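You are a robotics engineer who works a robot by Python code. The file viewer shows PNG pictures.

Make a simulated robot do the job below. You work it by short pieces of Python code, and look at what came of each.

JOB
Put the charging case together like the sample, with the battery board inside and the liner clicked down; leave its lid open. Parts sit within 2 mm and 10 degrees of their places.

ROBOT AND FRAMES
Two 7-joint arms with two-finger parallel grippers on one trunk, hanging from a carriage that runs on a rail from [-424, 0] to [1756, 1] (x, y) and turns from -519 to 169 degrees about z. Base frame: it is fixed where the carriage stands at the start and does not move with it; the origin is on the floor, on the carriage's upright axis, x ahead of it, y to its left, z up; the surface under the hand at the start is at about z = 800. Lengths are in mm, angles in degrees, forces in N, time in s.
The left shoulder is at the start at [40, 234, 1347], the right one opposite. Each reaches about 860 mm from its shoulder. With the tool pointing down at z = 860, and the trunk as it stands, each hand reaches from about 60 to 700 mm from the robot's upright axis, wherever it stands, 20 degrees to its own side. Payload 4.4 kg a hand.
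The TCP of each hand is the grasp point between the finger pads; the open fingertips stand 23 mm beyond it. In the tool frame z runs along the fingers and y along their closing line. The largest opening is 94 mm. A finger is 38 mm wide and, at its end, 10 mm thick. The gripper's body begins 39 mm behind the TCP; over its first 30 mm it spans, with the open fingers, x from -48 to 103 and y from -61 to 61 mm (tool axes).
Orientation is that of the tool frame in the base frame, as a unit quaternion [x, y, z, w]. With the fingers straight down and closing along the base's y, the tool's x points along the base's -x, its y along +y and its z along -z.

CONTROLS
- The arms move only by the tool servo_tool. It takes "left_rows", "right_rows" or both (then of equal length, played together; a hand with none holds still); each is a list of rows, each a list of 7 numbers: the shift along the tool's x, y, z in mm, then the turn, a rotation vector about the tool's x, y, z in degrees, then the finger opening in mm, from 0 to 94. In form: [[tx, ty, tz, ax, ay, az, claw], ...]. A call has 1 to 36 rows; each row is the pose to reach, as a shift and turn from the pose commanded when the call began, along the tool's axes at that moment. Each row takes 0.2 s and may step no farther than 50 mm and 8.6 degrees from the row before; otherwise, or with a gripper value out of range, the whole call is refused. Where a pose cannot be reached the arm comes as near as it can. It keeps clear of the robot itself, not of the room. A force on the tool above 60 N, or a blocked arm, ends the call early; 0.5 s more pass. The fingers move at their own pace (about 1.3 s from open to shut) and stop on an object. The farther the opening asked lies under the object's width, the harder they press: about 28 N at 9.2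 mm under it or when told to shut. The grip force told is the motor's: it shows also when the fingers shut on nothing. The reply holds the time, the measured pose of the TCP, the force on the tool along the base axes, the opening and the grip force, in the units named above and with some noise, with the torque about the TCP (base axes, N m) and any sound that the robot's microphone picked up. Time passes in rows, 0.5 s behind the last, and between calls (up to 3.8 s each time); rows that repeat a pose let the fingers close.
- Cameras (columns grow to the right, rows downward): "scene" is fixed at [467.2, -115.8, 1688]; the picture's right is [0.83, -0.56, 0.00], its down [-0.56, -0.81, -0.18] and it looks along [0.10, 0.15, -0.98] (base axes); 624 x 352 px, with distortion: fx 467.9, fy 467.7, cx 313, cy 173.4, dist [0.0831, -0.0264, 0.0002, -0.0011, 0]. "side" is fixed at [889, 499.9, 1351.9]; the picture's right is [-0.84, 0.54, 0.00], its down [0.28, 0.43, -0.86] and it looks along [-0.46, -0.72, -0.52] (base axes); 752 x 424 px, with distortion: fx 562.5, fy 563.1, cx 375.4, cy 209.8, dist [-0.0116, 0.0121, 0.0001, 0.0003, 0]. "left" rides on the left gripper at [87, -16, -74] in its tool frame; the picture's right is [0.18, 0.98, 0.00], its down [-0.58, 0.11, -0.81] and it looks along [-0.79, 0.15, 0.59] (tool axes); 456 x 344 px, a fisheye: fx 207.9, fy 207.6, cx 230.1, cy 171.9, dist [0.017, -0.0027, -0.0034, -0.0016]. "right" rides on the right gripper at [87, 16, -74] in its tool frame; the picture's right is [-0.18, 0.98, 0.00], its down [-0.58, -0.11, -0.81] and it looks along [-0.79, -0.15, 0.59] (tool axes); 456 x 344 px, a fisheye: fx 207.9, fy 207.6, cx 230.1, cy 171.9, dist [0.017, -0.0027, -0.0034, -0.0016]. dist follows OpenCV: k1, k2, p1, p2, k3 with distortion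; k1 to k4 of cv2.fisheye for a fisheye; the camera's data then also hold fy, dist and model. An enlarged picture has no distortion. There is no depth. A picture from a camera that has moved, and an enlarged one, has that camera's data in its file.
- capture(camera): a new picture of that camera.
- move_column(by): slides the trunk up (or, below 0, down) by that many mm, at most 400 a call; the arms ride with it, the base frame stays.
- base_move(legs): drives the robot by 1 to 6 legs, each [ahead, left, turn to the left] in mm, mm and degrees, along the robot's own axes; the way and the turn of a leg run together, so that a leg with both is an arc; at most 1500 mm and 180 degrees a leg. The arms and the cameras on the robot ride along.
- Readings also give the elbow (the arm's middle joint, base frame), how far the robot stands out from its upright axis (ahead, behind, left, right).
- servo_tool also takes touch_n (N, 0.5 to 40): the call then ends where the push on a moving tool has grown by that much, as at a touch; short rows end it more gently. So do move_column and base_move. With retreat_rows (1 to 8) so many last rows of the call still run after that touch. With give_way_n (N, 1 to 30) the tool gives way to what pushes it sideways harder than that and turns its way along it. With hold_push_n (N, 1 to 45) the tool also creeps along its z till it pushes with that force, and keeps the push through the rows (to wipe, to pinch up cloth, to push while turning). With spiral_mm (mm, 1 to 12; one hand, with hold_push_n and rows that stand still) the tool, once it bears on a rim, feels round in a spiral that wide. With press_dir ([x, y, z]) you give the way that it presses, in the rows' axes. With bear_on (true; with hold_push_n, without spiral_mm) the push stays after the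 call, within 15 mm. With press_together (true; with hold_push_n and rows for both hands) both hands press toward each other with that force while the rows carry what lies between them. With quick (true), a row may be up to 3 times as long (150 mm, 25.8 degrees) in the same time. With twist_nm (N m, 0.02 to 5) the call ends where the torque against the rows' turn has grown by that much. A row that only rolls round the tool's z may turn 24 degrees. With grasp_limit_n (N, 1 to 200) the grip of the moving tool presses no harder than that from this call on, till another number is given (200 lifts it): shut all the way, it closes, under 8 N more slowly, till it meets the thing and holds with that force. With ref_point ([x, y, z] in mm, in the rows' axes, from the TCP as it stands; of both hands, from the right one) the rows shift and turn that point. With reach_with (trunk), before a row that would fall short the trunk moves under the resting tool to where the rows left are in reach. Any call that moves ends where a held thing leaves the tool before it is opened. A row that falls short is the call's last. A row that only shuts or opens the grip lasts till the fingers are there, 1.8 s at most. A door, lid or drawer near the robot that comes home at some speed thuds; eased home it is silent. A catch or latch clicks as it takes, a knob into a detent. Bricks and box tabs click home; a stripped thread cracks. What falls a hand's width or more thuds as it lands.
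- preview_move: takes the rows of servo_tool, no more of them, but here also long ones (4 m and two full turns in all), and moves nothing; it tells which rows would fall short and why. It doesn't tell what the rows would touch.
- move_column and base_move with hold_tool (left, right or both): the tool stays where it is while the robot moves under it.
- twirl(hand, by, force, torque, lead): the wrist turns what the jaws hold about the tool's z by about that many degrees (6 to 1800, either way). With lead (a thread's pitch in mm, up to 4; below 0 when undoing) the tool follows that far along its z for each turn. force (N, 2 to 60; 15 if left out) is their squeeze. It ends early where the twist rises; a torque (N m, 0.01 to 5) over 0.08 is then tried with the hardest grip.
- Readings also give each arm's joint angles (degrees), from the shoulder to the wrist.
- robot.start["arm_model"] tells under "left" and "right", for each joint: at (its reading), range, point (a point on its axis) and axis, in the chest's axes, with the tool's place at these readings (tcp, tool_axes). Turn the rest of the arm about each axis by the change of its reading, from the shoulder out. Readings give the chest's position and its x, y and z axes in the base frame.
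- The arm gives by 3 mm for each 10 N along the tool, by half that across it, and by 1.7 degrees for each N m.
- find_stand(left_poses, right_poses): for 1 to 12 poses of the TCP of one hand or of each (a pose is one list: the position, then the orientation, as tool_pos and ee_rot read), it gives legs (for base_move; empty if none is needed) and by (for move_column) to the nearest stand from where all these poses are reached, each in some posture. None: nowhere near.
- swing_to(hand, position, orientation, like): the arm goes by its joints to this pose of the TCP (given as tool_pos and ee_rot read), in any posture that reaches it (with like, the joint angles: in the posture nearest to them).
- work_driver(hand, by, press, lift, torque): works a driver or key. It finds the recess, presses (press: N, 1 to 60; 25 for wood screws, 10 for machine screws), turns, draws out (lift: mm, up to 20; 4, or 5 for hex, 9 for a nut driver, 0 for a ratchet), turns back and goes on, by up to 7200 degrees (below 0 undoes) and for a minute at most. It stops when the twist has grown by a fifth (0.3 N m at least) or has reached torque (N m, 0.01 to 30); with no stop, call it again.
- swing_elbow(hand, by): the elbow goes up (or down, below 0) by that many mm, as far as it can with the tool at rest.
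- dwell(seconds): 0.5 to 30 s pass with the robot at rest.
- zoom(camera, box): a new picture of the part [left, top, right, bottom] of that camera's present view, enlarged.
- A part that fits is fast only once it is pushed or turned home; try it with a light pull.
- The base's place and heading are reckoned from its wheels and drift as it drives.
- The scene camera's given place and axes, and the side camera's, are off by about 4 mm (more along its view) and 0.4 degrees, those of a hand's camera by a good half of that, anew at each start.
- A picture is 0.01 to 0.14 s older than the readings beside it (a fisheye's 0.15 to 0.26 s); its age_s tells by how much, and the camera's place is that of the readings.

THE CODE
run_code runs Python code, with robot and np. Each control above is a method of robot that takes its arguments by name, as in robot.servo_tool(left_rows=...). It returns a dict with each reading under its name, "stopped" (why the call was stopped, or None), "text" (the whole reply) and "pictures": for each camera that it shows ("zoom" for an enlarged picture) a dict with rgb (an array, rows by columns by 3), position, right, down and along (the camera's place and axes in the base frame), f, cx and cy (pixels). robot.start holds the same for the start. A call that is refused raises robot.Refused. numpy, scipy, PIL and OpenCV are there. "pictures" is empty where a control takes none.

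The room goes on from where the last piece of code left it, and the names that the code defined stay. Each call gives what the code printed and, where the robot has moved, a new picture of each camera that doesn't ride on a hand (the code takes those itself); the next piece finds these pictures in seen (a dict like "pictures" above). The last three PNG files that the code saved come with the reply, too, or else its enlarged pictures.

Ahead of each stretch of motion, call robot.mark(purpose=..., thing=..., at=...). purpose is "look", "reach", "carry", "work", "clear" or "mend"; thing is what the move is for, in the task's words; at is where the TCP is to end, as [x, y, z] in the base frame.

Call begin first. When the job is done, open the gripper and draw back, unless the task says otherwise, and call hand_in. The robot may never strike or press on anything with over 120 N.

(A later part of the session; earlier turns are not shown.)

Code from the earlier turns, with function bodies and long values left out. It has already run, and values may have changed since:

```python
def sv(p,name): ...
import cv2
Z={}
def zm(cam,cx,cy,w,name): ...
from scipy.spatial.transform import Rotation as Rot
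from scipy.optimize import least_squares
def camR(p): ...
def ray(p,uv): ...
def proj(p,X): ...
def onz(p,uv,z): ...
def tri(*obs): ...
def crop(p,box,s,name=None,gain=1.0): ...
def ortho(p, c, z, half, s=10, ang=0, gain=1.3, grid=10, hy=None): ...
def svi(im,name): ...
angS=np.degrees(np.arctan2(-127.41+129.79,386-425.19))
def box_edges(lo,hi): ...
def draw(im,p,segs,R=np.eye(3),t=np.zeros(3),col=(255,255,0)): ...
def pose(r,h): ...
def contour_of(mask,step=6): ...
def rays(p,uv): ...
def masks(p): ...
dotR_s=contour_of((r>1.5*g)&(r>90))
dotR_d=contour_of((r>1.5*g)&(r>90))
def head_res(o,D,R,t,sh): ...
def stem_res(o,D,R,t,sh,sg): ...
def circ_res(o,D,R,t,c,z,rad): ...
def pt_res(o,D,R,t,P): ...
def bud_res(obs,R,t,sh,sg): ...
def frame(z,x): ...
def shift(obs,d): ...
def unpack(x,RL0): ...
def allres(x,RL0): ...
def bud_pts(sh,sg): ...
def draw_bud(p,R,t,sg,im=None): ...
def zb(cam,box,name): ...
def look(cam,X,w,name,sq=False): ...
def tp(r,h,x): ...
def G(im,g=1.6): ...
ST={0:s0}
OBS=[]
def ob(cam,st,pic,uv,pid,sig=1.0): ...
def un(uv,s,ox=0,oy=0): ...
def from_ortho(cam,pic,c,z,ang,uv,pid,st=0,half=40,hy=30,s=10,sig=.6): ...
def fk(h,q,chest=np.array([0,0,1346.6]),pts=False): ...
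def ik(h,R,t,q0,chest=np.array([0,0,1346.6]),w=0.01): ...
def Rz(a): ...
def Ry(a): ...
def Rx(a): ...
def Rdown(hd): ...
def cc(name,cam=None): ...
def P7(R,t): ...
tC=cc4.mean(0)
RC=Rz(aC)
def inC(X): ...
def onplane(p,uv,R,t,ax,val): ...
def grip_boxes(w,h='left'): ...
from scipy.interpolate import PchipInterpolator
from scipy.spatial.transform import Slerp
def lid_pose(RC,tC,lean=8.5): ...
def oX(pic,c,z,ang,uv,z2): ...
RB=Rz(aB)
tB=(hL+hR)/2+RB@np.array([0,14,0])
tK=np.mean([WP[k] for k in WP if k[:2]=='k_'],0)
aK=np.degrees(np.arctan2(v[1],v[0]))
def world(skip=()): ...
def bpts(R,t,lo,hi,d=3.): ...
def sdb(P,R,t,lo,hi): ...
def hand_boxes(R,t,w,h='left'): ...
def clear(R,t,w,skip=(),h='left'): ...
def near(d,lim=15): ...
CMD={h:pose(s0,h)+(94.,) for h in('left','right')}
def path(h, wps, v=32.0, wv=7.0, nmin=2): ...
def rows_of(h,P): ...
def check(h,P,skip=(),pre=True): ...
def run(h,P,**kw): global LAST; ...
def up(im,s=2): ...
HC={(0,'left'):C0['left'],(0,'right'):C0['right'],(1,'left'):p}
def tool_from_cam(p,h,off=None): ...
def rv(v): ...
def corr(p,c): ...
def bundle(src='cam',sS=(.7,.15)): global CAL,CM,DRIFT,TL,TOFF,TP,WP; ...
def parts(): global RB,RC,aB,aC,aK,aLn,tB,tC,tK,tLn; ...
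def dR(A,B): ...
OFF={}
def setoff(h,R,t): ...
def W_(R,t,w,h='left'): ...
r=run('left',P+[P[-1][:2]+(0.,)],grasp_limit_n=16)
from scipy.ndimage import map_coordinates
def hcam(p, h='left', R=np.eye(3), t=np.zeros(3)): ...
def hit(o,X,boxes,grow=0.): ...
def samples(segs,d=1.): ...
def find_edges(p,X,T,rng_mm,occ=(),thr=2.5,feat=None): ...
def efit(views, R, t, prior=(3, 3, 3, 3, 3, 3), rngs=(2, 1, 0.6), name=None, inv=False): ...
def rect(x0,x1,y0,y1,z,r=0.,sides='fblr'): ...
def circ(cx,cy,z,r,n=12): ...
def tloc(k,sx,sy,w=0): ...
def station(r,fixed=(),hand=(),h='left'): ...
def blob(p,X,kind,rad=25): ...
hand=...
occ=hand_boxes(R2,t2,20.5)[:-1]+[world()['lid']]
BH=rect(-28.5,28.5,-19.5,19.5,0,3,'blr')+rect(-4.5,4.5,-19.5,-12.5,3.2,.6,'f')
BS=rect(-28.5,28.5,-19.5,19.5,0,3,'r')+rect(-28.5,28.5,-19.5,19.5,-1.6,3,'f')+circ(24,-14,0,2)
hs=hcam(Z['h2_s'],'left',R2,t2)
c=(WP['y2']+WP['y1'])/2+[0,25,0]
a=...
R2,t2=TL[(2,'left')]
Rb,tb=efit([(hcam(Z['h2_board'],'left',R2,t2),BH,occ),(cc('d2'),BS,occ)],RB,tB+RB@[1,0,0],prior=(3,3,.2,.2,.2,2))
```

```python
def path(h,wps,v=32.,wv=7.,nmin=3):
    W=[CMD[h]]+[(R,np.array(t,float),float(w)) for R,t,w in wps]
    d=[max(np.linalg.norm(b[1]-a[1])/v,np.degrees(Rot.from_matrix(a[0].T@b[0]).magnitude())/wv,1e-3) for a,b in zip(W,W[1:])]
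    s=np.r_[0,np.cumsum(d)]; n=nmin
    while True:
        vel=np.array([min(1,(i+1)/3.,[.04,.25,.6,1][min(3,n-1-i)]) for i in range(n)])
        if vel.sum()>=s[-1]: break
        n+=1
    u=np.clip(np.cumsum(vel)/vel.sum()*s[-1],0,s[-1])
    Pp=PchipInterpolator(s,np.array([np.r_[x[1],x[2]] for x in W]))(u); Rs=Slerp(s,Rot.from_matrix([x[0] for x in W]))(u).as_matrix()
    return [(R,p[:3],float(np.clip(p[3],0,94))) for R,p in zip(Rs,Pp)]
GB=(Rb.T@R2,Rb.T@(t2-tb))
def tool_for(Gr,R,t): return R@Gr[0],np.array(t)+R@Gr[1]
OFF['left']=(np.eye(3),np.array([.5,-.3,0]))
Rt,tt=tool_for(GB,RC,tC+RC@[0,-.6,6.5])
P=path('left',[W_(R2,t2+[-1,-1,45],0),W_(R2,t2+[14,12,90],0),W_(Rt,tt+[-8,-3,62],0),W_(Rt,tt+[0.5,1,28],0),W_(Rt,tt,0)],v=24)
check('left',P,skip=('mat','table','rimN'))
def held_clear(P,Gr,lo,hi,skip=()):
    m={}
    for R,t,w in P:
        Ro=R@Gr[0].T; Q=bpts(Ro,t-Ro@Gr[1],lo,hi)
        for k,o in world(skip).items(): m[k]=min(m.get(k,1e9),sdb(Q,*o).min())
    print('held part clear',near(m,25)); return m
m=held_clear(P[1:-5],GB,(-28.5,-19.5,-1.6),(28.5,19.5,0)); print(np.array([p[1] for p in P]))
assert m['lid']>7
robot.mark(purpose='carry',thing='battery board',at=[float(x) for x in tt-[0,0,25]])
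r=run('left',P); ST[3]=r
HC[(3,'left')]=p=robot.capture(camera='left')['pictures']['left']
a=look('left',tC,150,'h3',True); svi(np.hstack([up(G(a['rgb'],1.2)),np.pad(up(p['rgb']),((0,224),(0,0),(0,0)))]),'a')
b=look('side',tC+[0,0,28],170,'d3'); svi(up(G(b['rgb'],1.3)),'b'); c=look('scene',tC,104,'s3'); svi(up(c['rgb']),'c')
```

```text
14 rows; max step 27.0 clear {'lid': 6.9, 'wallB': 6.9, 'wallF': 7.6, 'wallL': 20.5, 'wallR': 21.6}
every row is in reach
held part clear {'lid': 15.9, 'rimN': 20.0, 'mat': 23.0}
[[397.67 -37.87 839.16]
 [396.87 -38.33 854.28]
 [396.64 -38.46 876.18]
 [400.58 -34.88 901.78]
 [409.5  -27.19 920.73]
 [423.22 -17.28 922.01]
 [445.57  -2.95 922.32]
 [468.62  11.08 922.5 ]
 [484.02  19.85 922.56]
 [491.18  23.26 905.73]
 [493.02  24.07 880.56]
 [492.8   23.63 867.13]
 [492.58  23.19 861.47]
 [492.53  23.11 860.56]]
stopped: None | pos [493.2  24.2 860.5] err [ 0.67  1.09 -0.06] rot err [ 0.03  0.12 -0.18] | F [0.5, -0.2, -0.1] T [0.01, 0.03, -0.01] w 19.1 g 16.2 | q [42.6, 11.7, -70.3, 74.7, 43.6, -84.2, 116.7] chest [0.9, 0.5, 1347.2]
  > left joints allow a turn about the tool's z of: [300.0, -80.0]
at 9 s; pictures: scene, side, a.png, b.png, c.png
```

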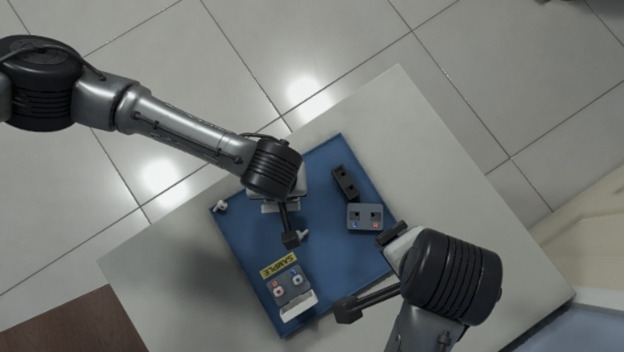

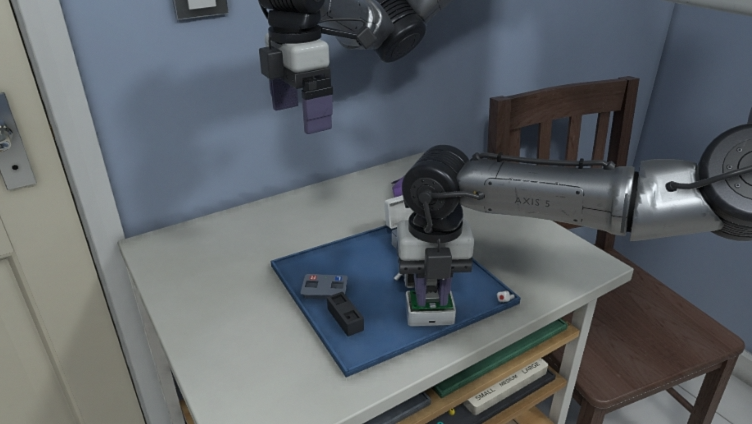

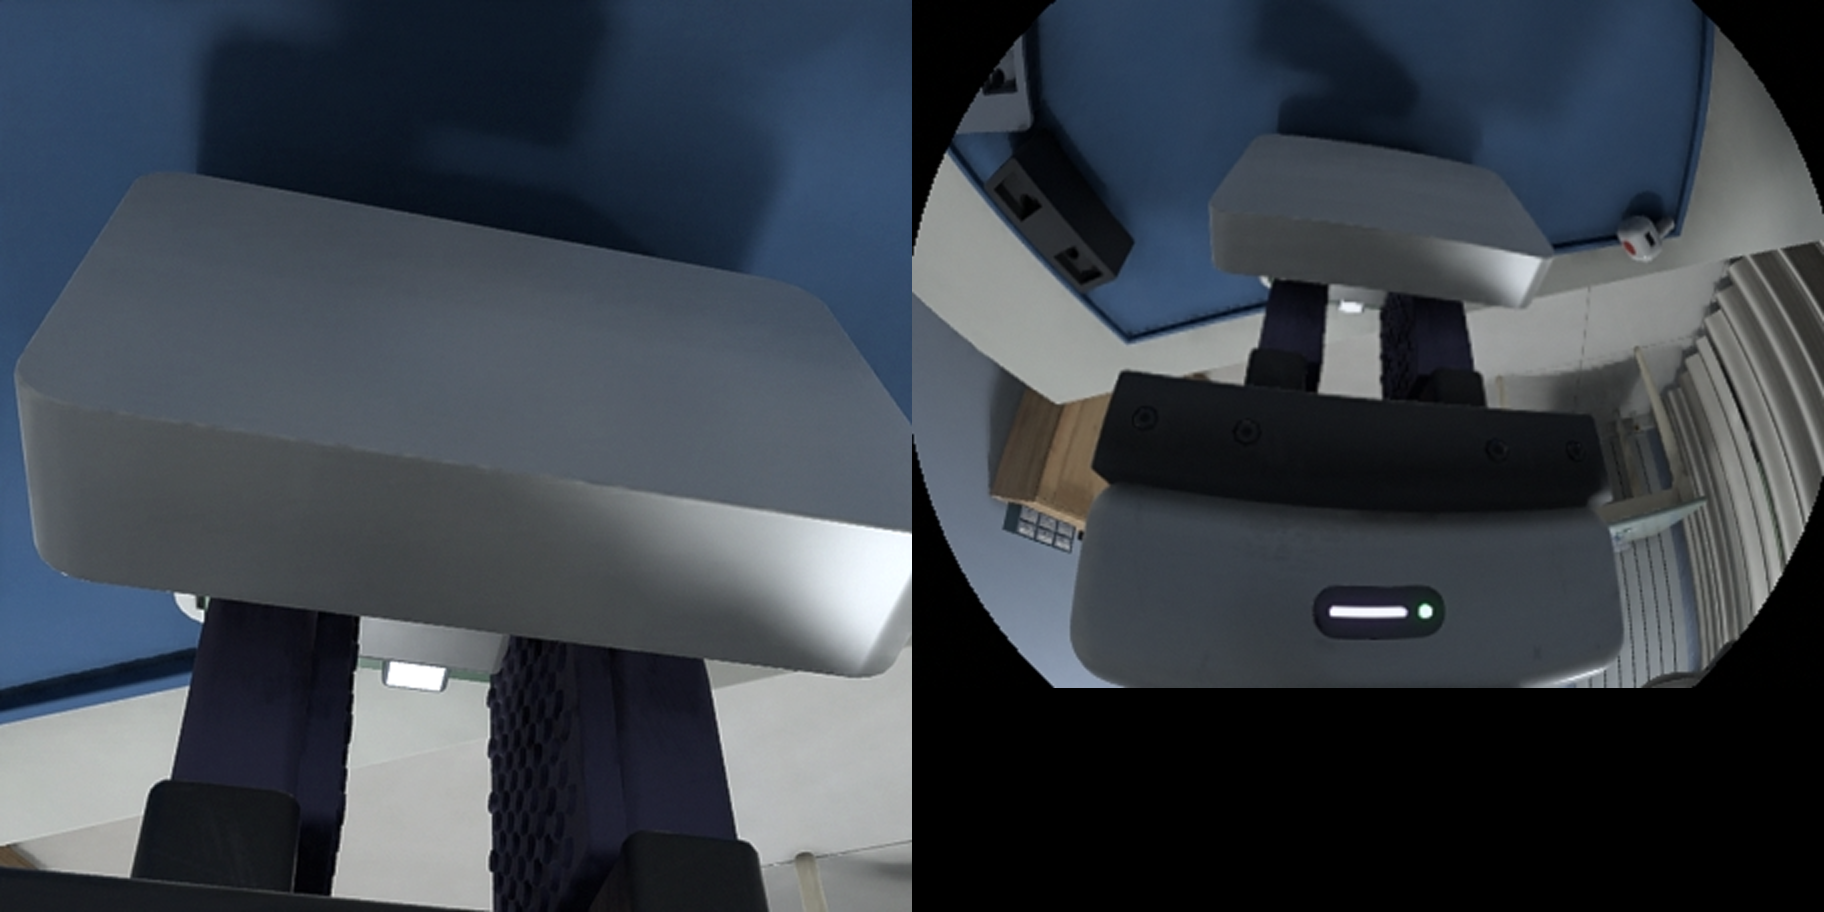

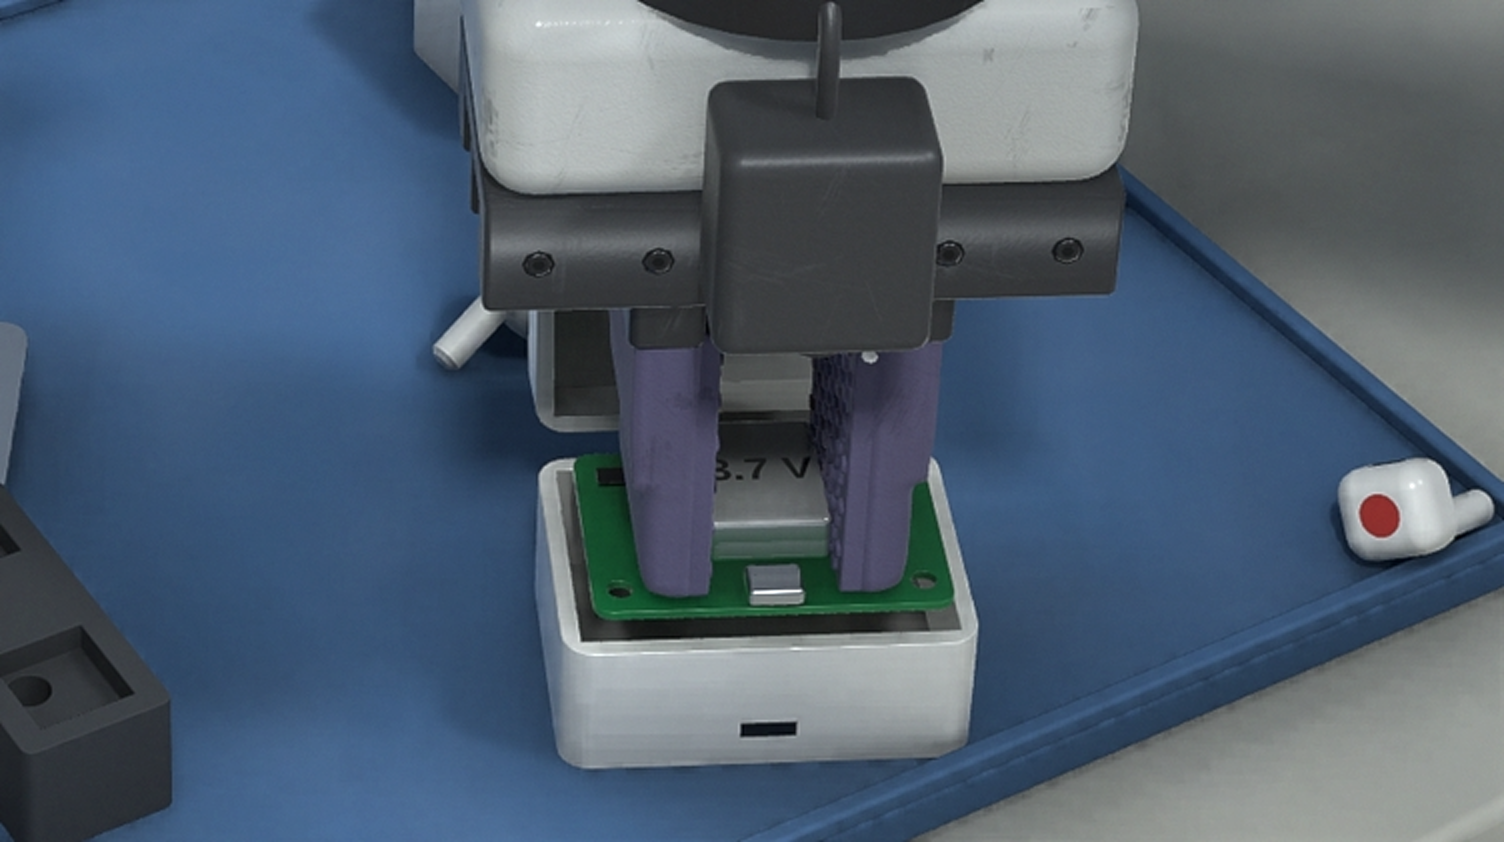

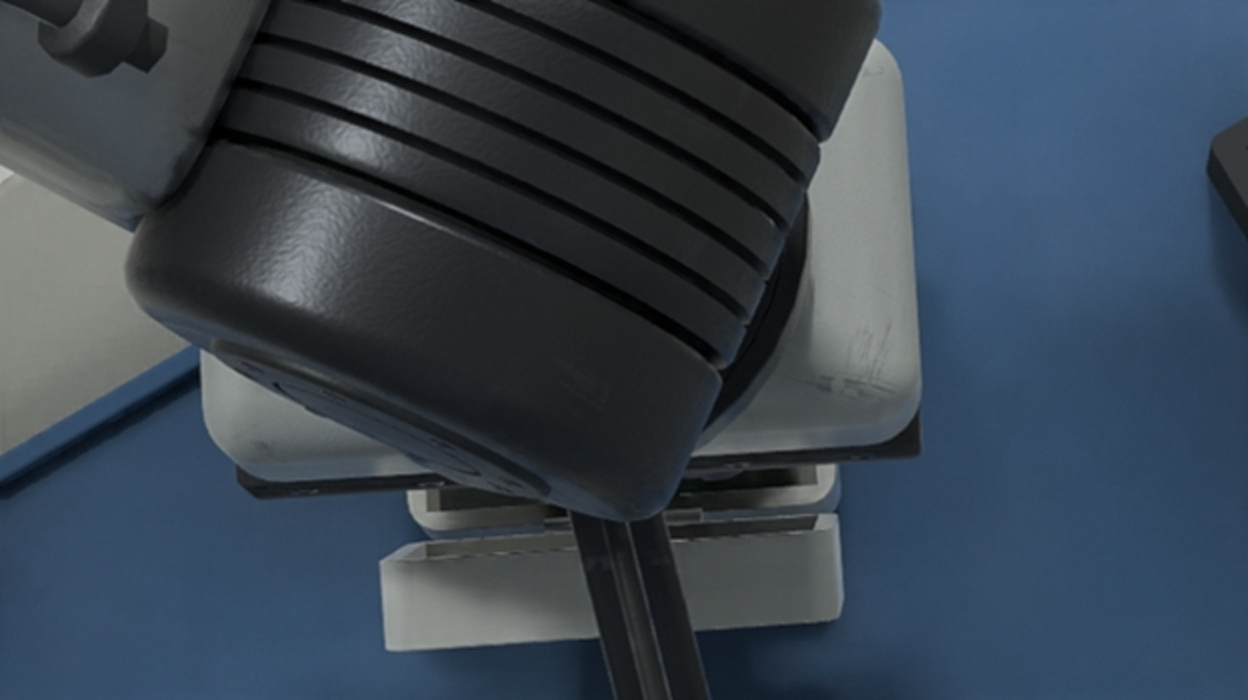

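```python
def xf(segs,R,t): return [(R@np.array(a,float)+t,R@np.array(b,float)+t) for a,b in segs]
def tfit(views,R,t,pts=(),prior=(2,2,2,.25,.25,.25),rngs=(2,1,.6),name=None,h='left'):
    # views: (picture name, segs, occluders); fixed cameras: segs in the tool frame; hand camera: segs in the world. pts: (picture name, uv, X)
    x=np.zeros(6); S=[samples(v[1]) for v in views]
    def ps(x): return rv(x[3:])@R,t+x[:3]
    def cam(n,X,T,x):
        Rn,tn=ps(x)
        return (hcam(Z[n],h,Rn,tn),X,T) if Z[n].get('cam')==h else (cc(n),X@Rn.T+tn,T@Rn.T)
    for rg in rngs:
        E=[find_edges(*cam(v[0],X,T,x),rg,v[2]) for v,(X,T) in zip(views,S)]
        def f(x):
            o=[((proj(*cam(v[0],X[ok],T[ok],x)[:2])-e[ok])*nn[ok]).sum(1)/.8 for v,(X,T),(ok,e,nn) in zip(views,S,E) if ok.any()]
            return np.concatenate(o) if o else np.zeros(1)
        def g(x): return np.array([(proj(*cam(n,np.array([X],float),np.zeros((1,3)),x)[:2])[0]-uv)/.4 for n,uv,X in pts]).ravel()
        for _ in range(4):
            r0=f(x); wt=.5/np.sqrt(1+(r0/max(.7,1.5*np.median(np.abs(r0))))**2)
            s=least_squares(lambda x:np.r_[f(x)*wt,g(x),x/np.array(prior)],x); x=s.x
    print('  tfit n',[int(e[0].sum()) for e in E],'med res',round(float(np.median(np.abs(f(x))))*.8,2),'pts',g(x)*.4,'dx',x,'sd',np.sqrt(np.diag(np.linalg.inv(s.jac.T@s.jac))))
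    if name:
        ims=[]
        for v,(ok,e,nn) in zip(views,E):
            A=np.array([a for a,b in v[1]],float);B=np.array([b for a,b in v[1]],float); p,A,_=cam(v[0],A,A,x); B=cam(v[0],B,B,x)[1]
            H,Wd=p['rgb'].shape[:2]; sc_=560/H; q=crop(p,(0,0,Wd,H),sc_,gain=1.6); im=draw(q['rgb'].copy(),q,list(zip(A,B)))
            for u in e[ok]: cv2.circle(im,tuple(np.round(((u+.5)*sc_-.5)*16).astype(int)),16,(255,0,0),-1,cv2.LINE_AA,4)
            ims.append(im[:559])
        svi(np.hstack(ims),name)
    return ps(x)
PK=rect(-28.7,-10.3,-8.25,8.25,0,.7)+rect(10.3,28.7,-8.25,8.25,0,.7)
def inv(Gr): return Gr[0].T,-Gr[0].T@Gr[1]
Rdot=tri((cc('cR_s'),cv2.fitEllipse(dotR_s.astype(np.float32))[0]),(cc('cR_d'),cv2.fitEllipse(dotR_d.astype(np.float32))[0]));print(Rdot);Rdot=Rdot[0]
R,t=pose(r,'left'); look('left',tK,90,'h3_k',True); look('left',Rdot,60,'h3_R',True); look('side',tC,126,'d3b')
occ=hand_boxes(R,t,20.5)[:-1]
BS=rect(-28.5,28.5,-19.5,19.5,0,3,'r')+rect(-28.5,28.5,-19.5,19.5,-1.6,3,'fl')+circ(24,-14,0,2)+circ(-24,-14,0,2)
pts=[('d3',un(uv,2),tloc(k,-1,sy,19.2)) for k,sy,uv in [('s2',-1,(538.5,263.5)),('s1',-1,(658.5,260)),('s1',1,(949,253)),('s2',1,(1067.5,249.5))]]+[('h3_R',blob(hcam(Z['h3_R'],'left',R,t),Rdot,'r'),Rdot)]
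R3,t3=tfit([('d3b',xf(BS,*inv(GB)),occ),('h3_k',xf(PK,Rz(aK),tK),())],R,t,pts,name='a')
print('true-cmd',t3-CMD['left'][1],dR(R3,CMD['left'][0])); Ro=R3@GB[0].T; print('board in case',inC(t3-Ro@GB[1]),dR(Ro,RC))
```

```text
(array([391.92,  63.69, 819.69]), array([ 0.01, -0.01, -0.  ]))
  tfit n [129, 117] med res 0.57 pts [ 0.31  0.14  0.07  0.31 -0.27 -0.04 -0.08  0.13  0.66  0.09] dx [-0.68  0.44  0.35 -0.04  0.16  0.06] sd [0.05 0.04 0.05 0.05 0.04 0.02]
true-cmd [-0.01  1.53  0.29] [-0.01  0.28 -0.11]
board in case [ 0.29 -1.85  6.78] [-0.01  0.28 -0.11]
at 9 s; pictures: a.png
```

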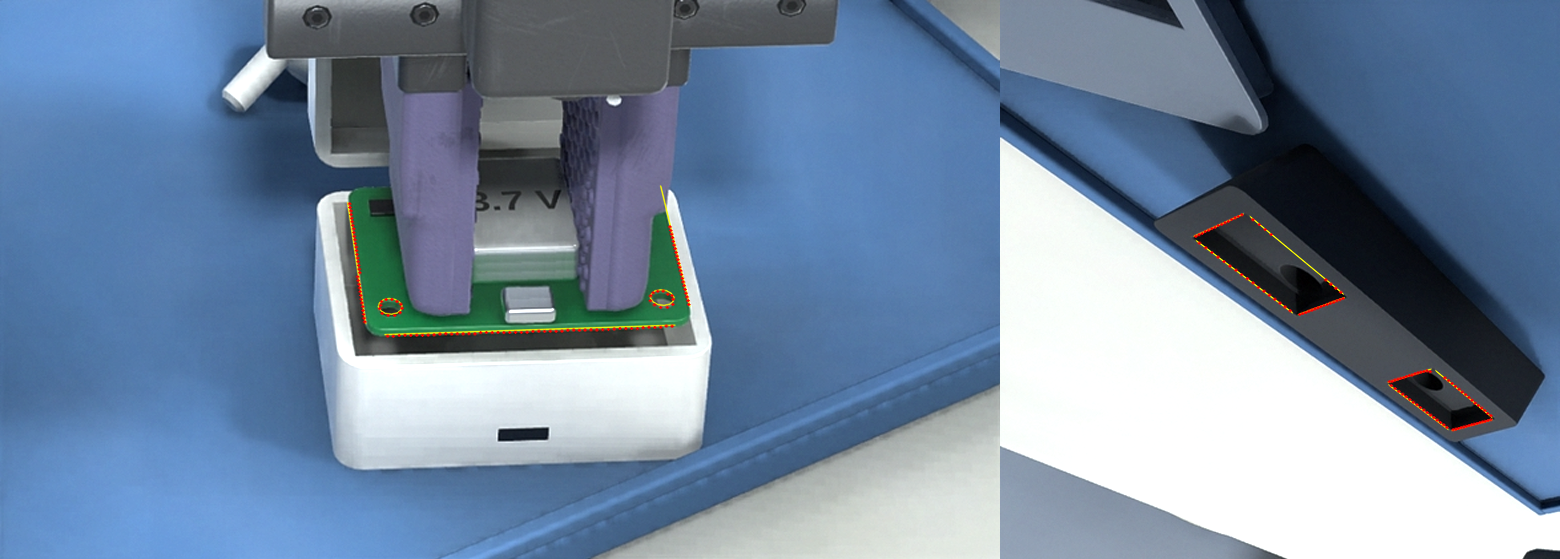

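```python
setoff('left',R3,t3)
P=path('left',[W_(*tool_for(GB,RC,tC+RC@[0,-.55,3.5]),0),W_(*tool_for(GB,RC,tC+RC@[0,-.5,-10]),0)],v=4)
r=run('left',P,touch_n=3); ST[4]=r
def screws(n,R,t,which,sx=-1):
    p=cc(n); out=[]; im=cv2.GaussianBlur(p['rgb'].astype(np.float32).mean(2),(0,0),.7); a=np.linspace(0,2*np.pi,24,endpoint=False)
    for k,sy in which:
        X=tloc(k,sx,sy); c=proj(p,R@X+t)[0]; best=(-1e9,None)
        ring=lambda rad: proj(p,(X+np.c_[0*a,np.cos(a),np.sin(a)]*rad)@R.T+t)
        r0,r1,r2,r3=ring(.5),ring(1.5),ring(2.2),ring(3.1)
        D=np.array([(i,j) for i in np.arange(-8,8.1,.25) for j in np.arange(-8,8.1,.25)])
        v=lambda rr: map_coordinates(im,[rr[None,:,1]+D[:,1:2],rr[None,:,0]+D[:,0:1]],order=1).mean(1)
        sc_=(v(r1)-v(r0)+v(r3)-v(r2))/(v(r3)+5); out.append((n,c+D[sc_.argmax()],X))
    return out
print([ (np.round(a[1]-b[1],2)) for a,b in zip(screws('d3',R3,t3,[('s2',-1),('s1',-1),('s1',1),('s2',1)]),pts)])
def where_back(r,tag):
    R,t=pose(r,'left'); look('left',tK,90,'hk',True); look('left',Rdot,60,'hR',True); look('side',tC+[0,0,22],150,'dd')
    occ=hand_boxes(R,t,20.5)[:-1]+[world()[k] for k in('wallF','wallL','wallR')]
    pts=screws('dd',R,t,[('s2',-1),('s1',-1),('s2',1)])+[('hR',blob(hcam(Z['hR'],'left',R,t),Rdot,'r'),Rdot)]
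    R3,t3=tfit([('dd',xf(BS[:1],*inv(GB)),occ),('hk',xf(PK,Rz(aK),tK),())],R,t,pts,name='a')
    print('true-cmd',t3-CMD['left'][1],dR(R3,CMD['left'][0])); Ro=R3@GB[0].T; print('board in case',inC(t3-Ro@GB[1]),dR(Ro,RC)); return R3,t3
R4,t4=where_back(r,4)
```

```text
cmd-true [ 0.01 -1.53 -0.29] [ 0.01 -0.28  0.11]
stopped: stopped in row 5 (left hand): the force on the tool changed by as much as was asked; the commanded pose now lies on the row's line, as far along as the tool got | pos [491.6  22.9 854.7] err [-0.39  1.11 10.92] rot err [ 0.17  0.35 -0.29] | F [-0.6, -0.3, 0.8] T [-0.05, 0.04, -0.02] w 19.1 g 16.2 | q [42.2, 11.3, -70.4, 73.8, 43.2, -83.5, 116.5] chest [1.0, 0.6, 1347.2]
  > left joints allow a turn about the tool's z of: [300.0, -80.0]
  > stopped in row 5 (left hand): the force on the tool changed by as much as was asked; the commanded pose now lies on the row's line, as far along as the tool got
[array([0.06, 0.64]), array([0.07, 1.06]), array([0.23, 0.46]), array([0.17, 0.88])]
  tfit n [20, 114] med res 0.09 pts [ 0.26  0.03  0.2   0.01 -0.53 -0.04  0.05 -0.02] dx [-0.17 -0.37 -0.57  0.01 -0.02  0.03] sd [0.05 0.04 0.06 0.06 0.04 0.03]
true-cmd [-0.17 -0.37 -0.57] [ 0.01 -0.02  0.03]
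board in case [0.14 0.4  0.07] [ 0.2   0.06 -0.14]
at 11 s; pictures: scene, side, a.png
```

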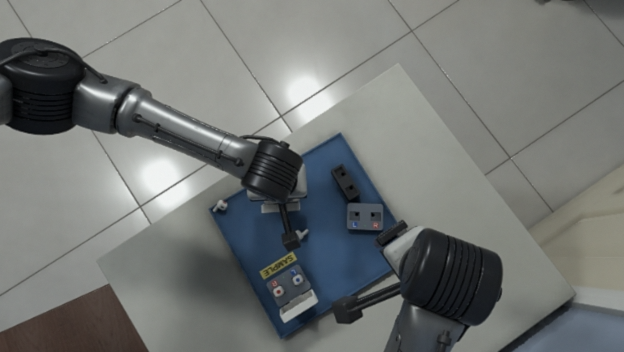

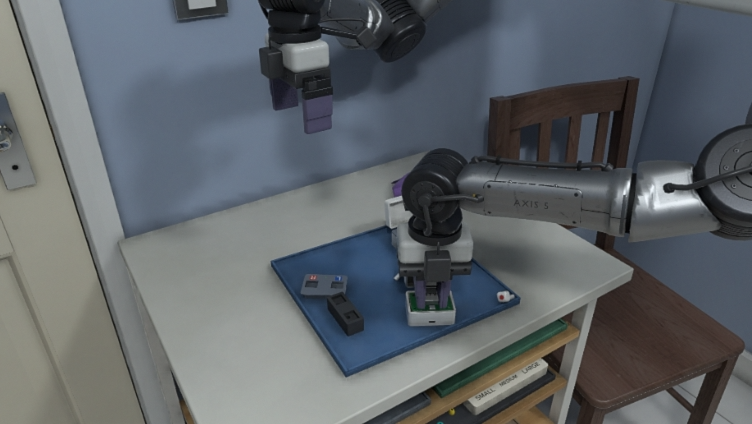

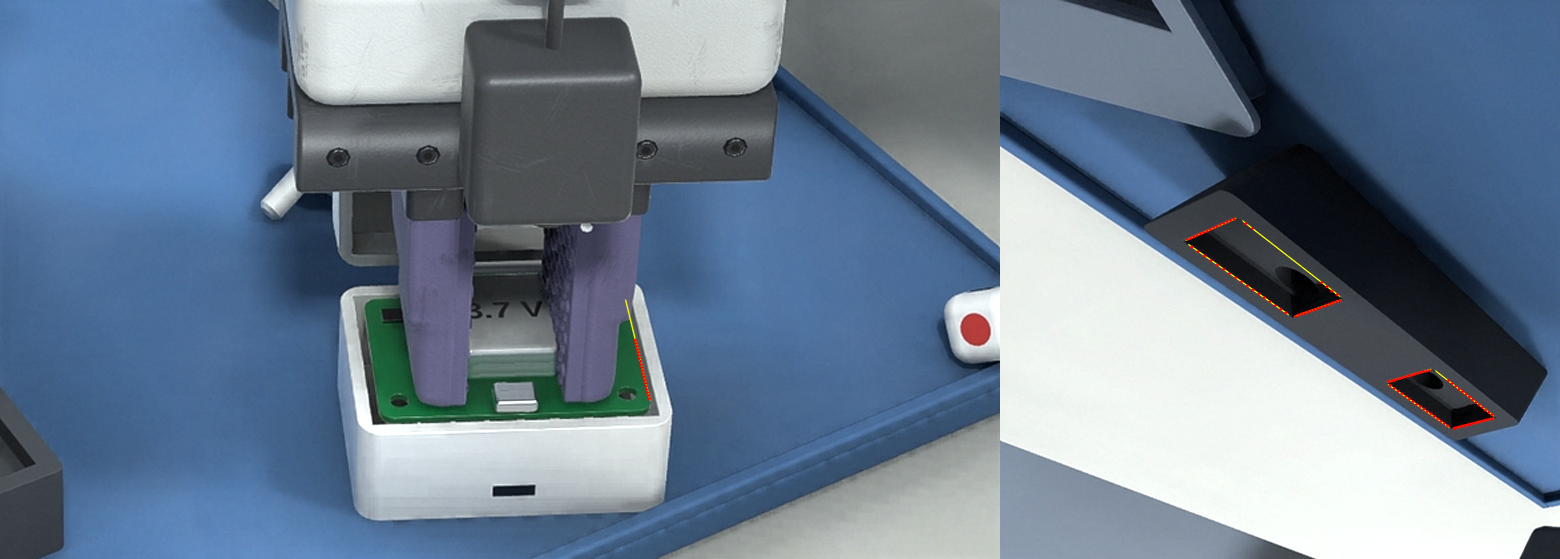

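```python
OFF['left']=(CMD['left'][0]@(RC@GB[0]).T,CMD['left'][1]-t4)
P=[W_(*tool_for(GB,RC,tC+RC@[0,-.65,z]),0) for z in (.5,.2,-1.5,-4.5,-8,-10.3,-11)]
r=run('left',P,touch_n=3); ST[5]=r
R5,t5=where_back(r,5)
```

```text
stopped: None | pos [492.2  23.4 844.3] err [-0.03 -0.41  0.66] rot err [-0.34 -0.33  0.1 ] | F [-0.1, 0.2, -0.3] T [-0.01, 0.0, 0.0] w 19.1 g 16.3 | q [41.6, 10.8, -70.5, 72.1, 42.5, -81.7, 115.8] chest [1.0, 0.6, 1347.2]
  > left joints allow a turn about the tool's z of: [300.0, -80.0]
  tfit n [10, 117] med res 0.05 pts [ 0.26  0.34  0.23  0.01 -0.38 -0.28  0.07 -0.01] dx [ 0.33 -0.41 -0.42  0.16 -0.    0.01] sd [0.05 0.04 0.05 0.06 0.04 0.03]
true-cmd [ 0.3  -0.83  0.24] [-0.18 -0.33  0.11]
board in case [ -0.73  -0.54 -10.18] [ 0.01 -0.26 -0.07]
at 12 s; pictures: scene, side, a.png
```

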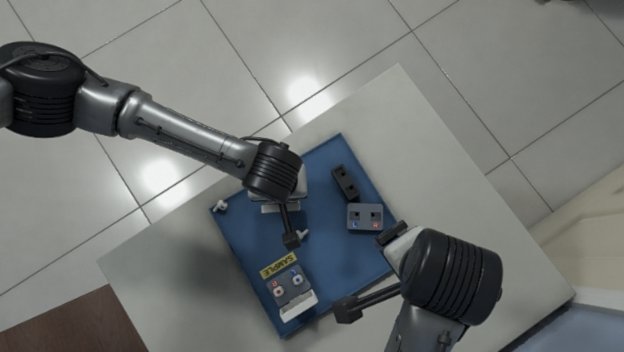

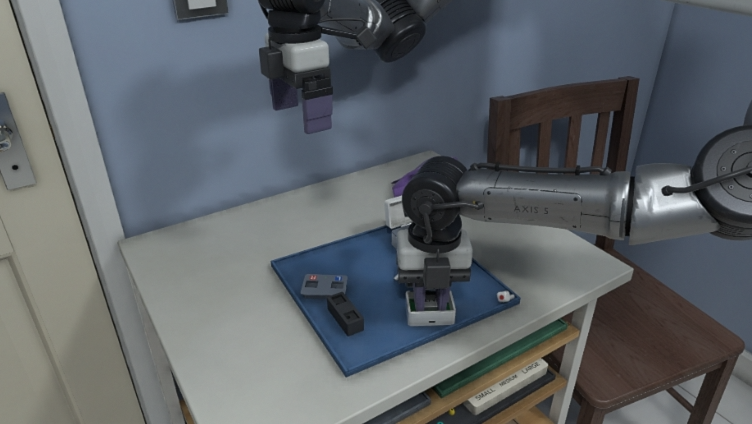

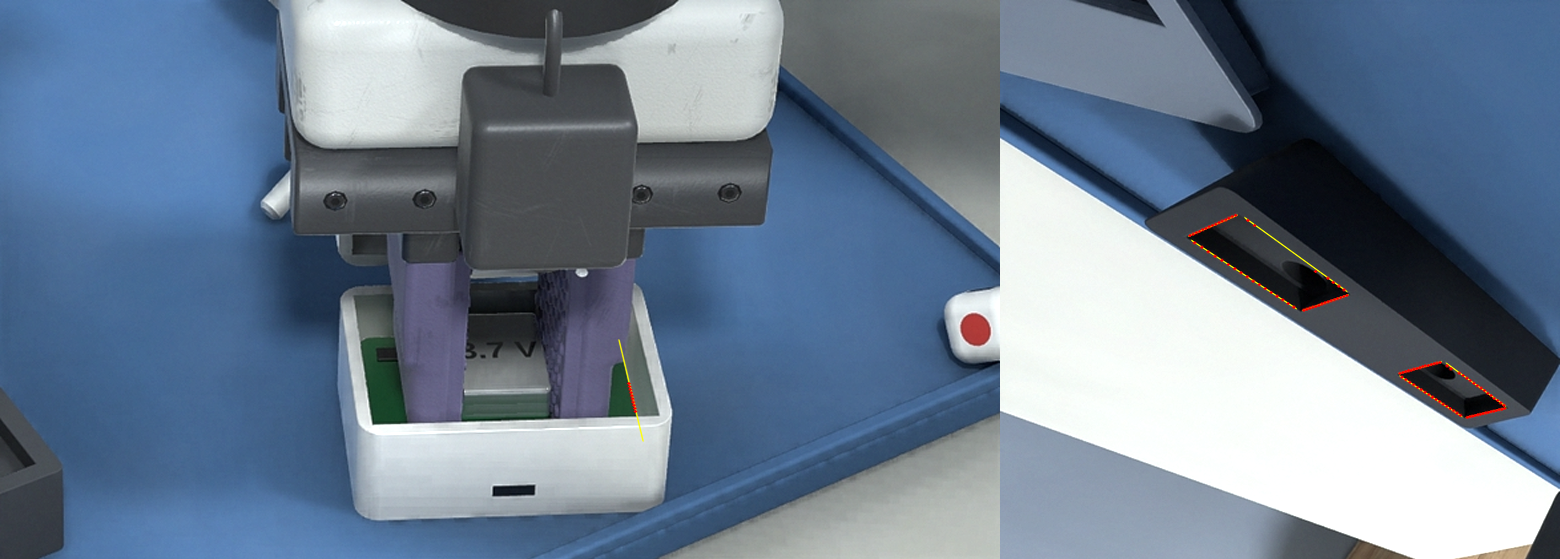

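```python
OFF['left']=(OFF['left'][0],CMD['left'][1]-t5)
P=[W_(*tool_for(GB,RC,tC+RC@[-.15,-.25,z]),0) for z in (-11,-12.5,-14,-15.5,-17,-18,-19,-20,-21,-22)]
r=run('left',P,touch_n=4); ST[6]=r
R6,t6=where_back(r,6)
```

```text
stopped: stopped in row 9 (left hand): the force on the tool changed by as much as was asked; the commanded pose now lies on the row's line, as far along as the tool got | pos [492.   23.1 837.5] err [ 0.31 -0.75  5.67] rot err [-0.34 -0.33 -0.  ] | F [0.0, 0.0, 0.6] T [-0.05, 0.04, -0.01] w 19.1 g 15.9 | q [41.2, 10.5, -70.5, 70.9, 42.1, -80.8, 115.3] chest [1.0, 0.6, 1347.2]
  > left joints allow a turn about the tool's z of: [300.0, -80.0]
  > stopped in row 9 (left hand): the force on the tool changed by as much as was asked; the commanded pose now lies on the row's line, as far along as the tool got
  tfit n [2, 75] med res 1.17 pts [ 0.21 -0.62 -0.06 -0.35 -0.96  0.82 -0.08 -0.  ] dx [-0.17 -0.03 -0.63 -1.05  0.19  0.08] sd [0.05 0.05 0.06 0.07 0.04 0.03]
true-cmd [-0.17 -0.03 -0.63] [-1.39 -0.13  0.08]
board in case [ -0.27   0.2  -17.22] [-1.21 -0.06 -0.1 ]
at 15 s; pictures: scene, side, a.png
```

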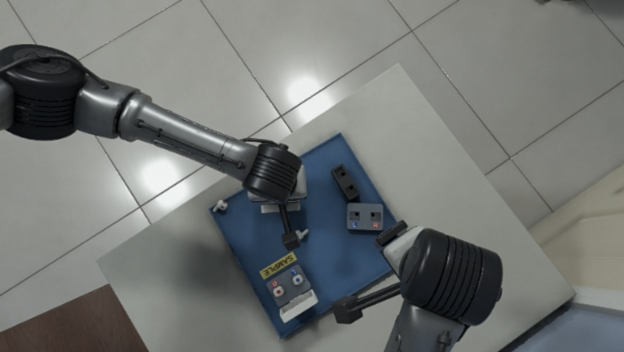

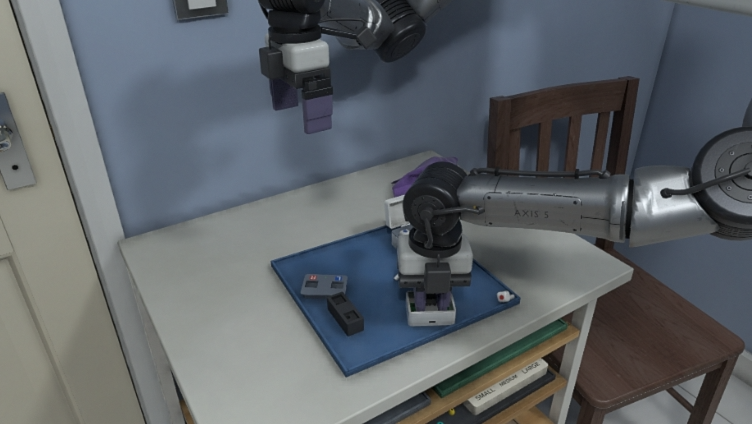

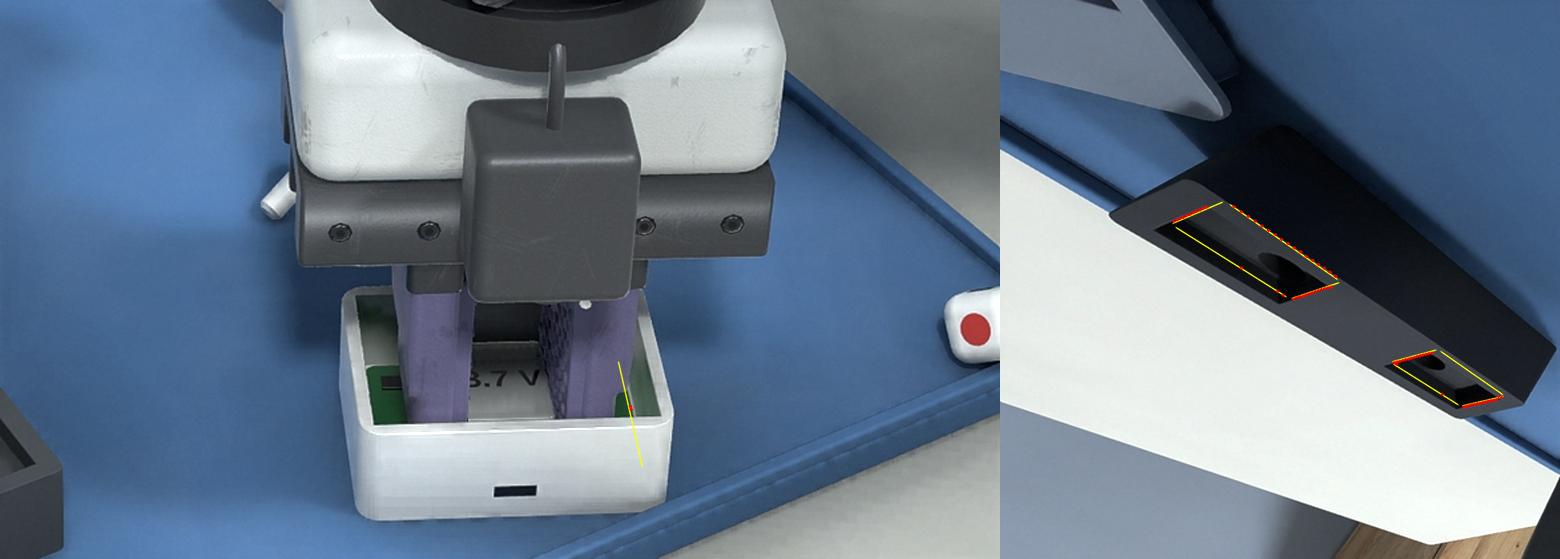

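```python
R,t=pose(r,'left'); t=t+RC@[1,0,0]+[0,0,-1]
pts=screws('dd',R,t,[('s2',-1),('s1',-1),('s2',1)])+[('hR',blob(hcam(Z['hR'],'left',R,t),Rdot,'r'),Rdot),('hk',un((1155-1000,230),560/456),tK+Rz(aK)@[28.7,8.25,0])]
R6,t6=tfit([('hk',xf(PK,Rz(aK),tK),())],*station(r,pts[:3],pts[3:]),pts,rngs=(1,.6),name='a')
RIM=rect(-30,30,-21,21,0,1)
occ=hand_boxes(R6,t6,20.5)[:-1]
Rn,tn=efit([(cc('dd'),RIM,occ)],RC,tC,prior=(2,2,.02,.02,.02,2)); Rn0,tn0=efit([(cc('d_case'),RIM,occ)],RC,tC,prior=(2,2,.02,.02,.02,2)); print('case moved',RC.T@(tn-tn0),dR(Rn,Rn0))
Ro=R6@GB[0].T; print('board in case',inC(t6-Ro@GB[1]),dR(Ro,RC))
print('floor from side',[onplane(cc('d_case'),uv,RC,tC,1,21) for uv in [(250,277),(335,275),(420,273)]])
print('floor corner',inC(tri((cc('d_case'),(440,272)),(cc('left_t0','left'),un((779,37),2)))[0]))
b=look('side',tC,126,'tmp'); svi(up(G(b['rgb'],1.5)),'b')
```

```text
true-read [-0.66  0.29 -1.67  0.01  0.04 -0.  ] res [ 0.63 -0.04  0.23 -0.09 -0.99  0.07 -0.03 -0.15  0.11 -0.2 ]
  tfit n [125] med res 0.17 pts [ 0.52 -0.03  0.24 -0.07 -0.62  0.02  0.04 -0.05 -0.3  -0.22] dx [-0.01  0.02 -0.03  0.03 -0.02  0.  ] sd [0.05 0.04 0.04 0.05 0.04 0.03]
  efit n [128] med res 0.16 dx [ 0.1  -0.05  0.    0.   -0.    0.03] sd [0.03 0.05 0.02 0.02 0.02 0.11]
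  efit n [128] med res 0.27 dx [-0.14  0.05  0.   -0.   -0.    0.14] sd [0.03 0.05 0.02 0.02 0.02 0.1 ]
case moved [ 0.24 -0.1  -0.  ] [-0.    0.   -0.11]
board in case [  0.5   -0.26 -18.26] [-0.11 -0.23 -0.17]
floor from side [array([-22.65,  21.  , -19.81]), array([  0.79,  21.  , -20.02]), array([ 24.3 ,  21.  , -20.22])]
floor corner [ 29.27  18.44 -17.88]
at 15 s; pictures: a.png, b.png
```

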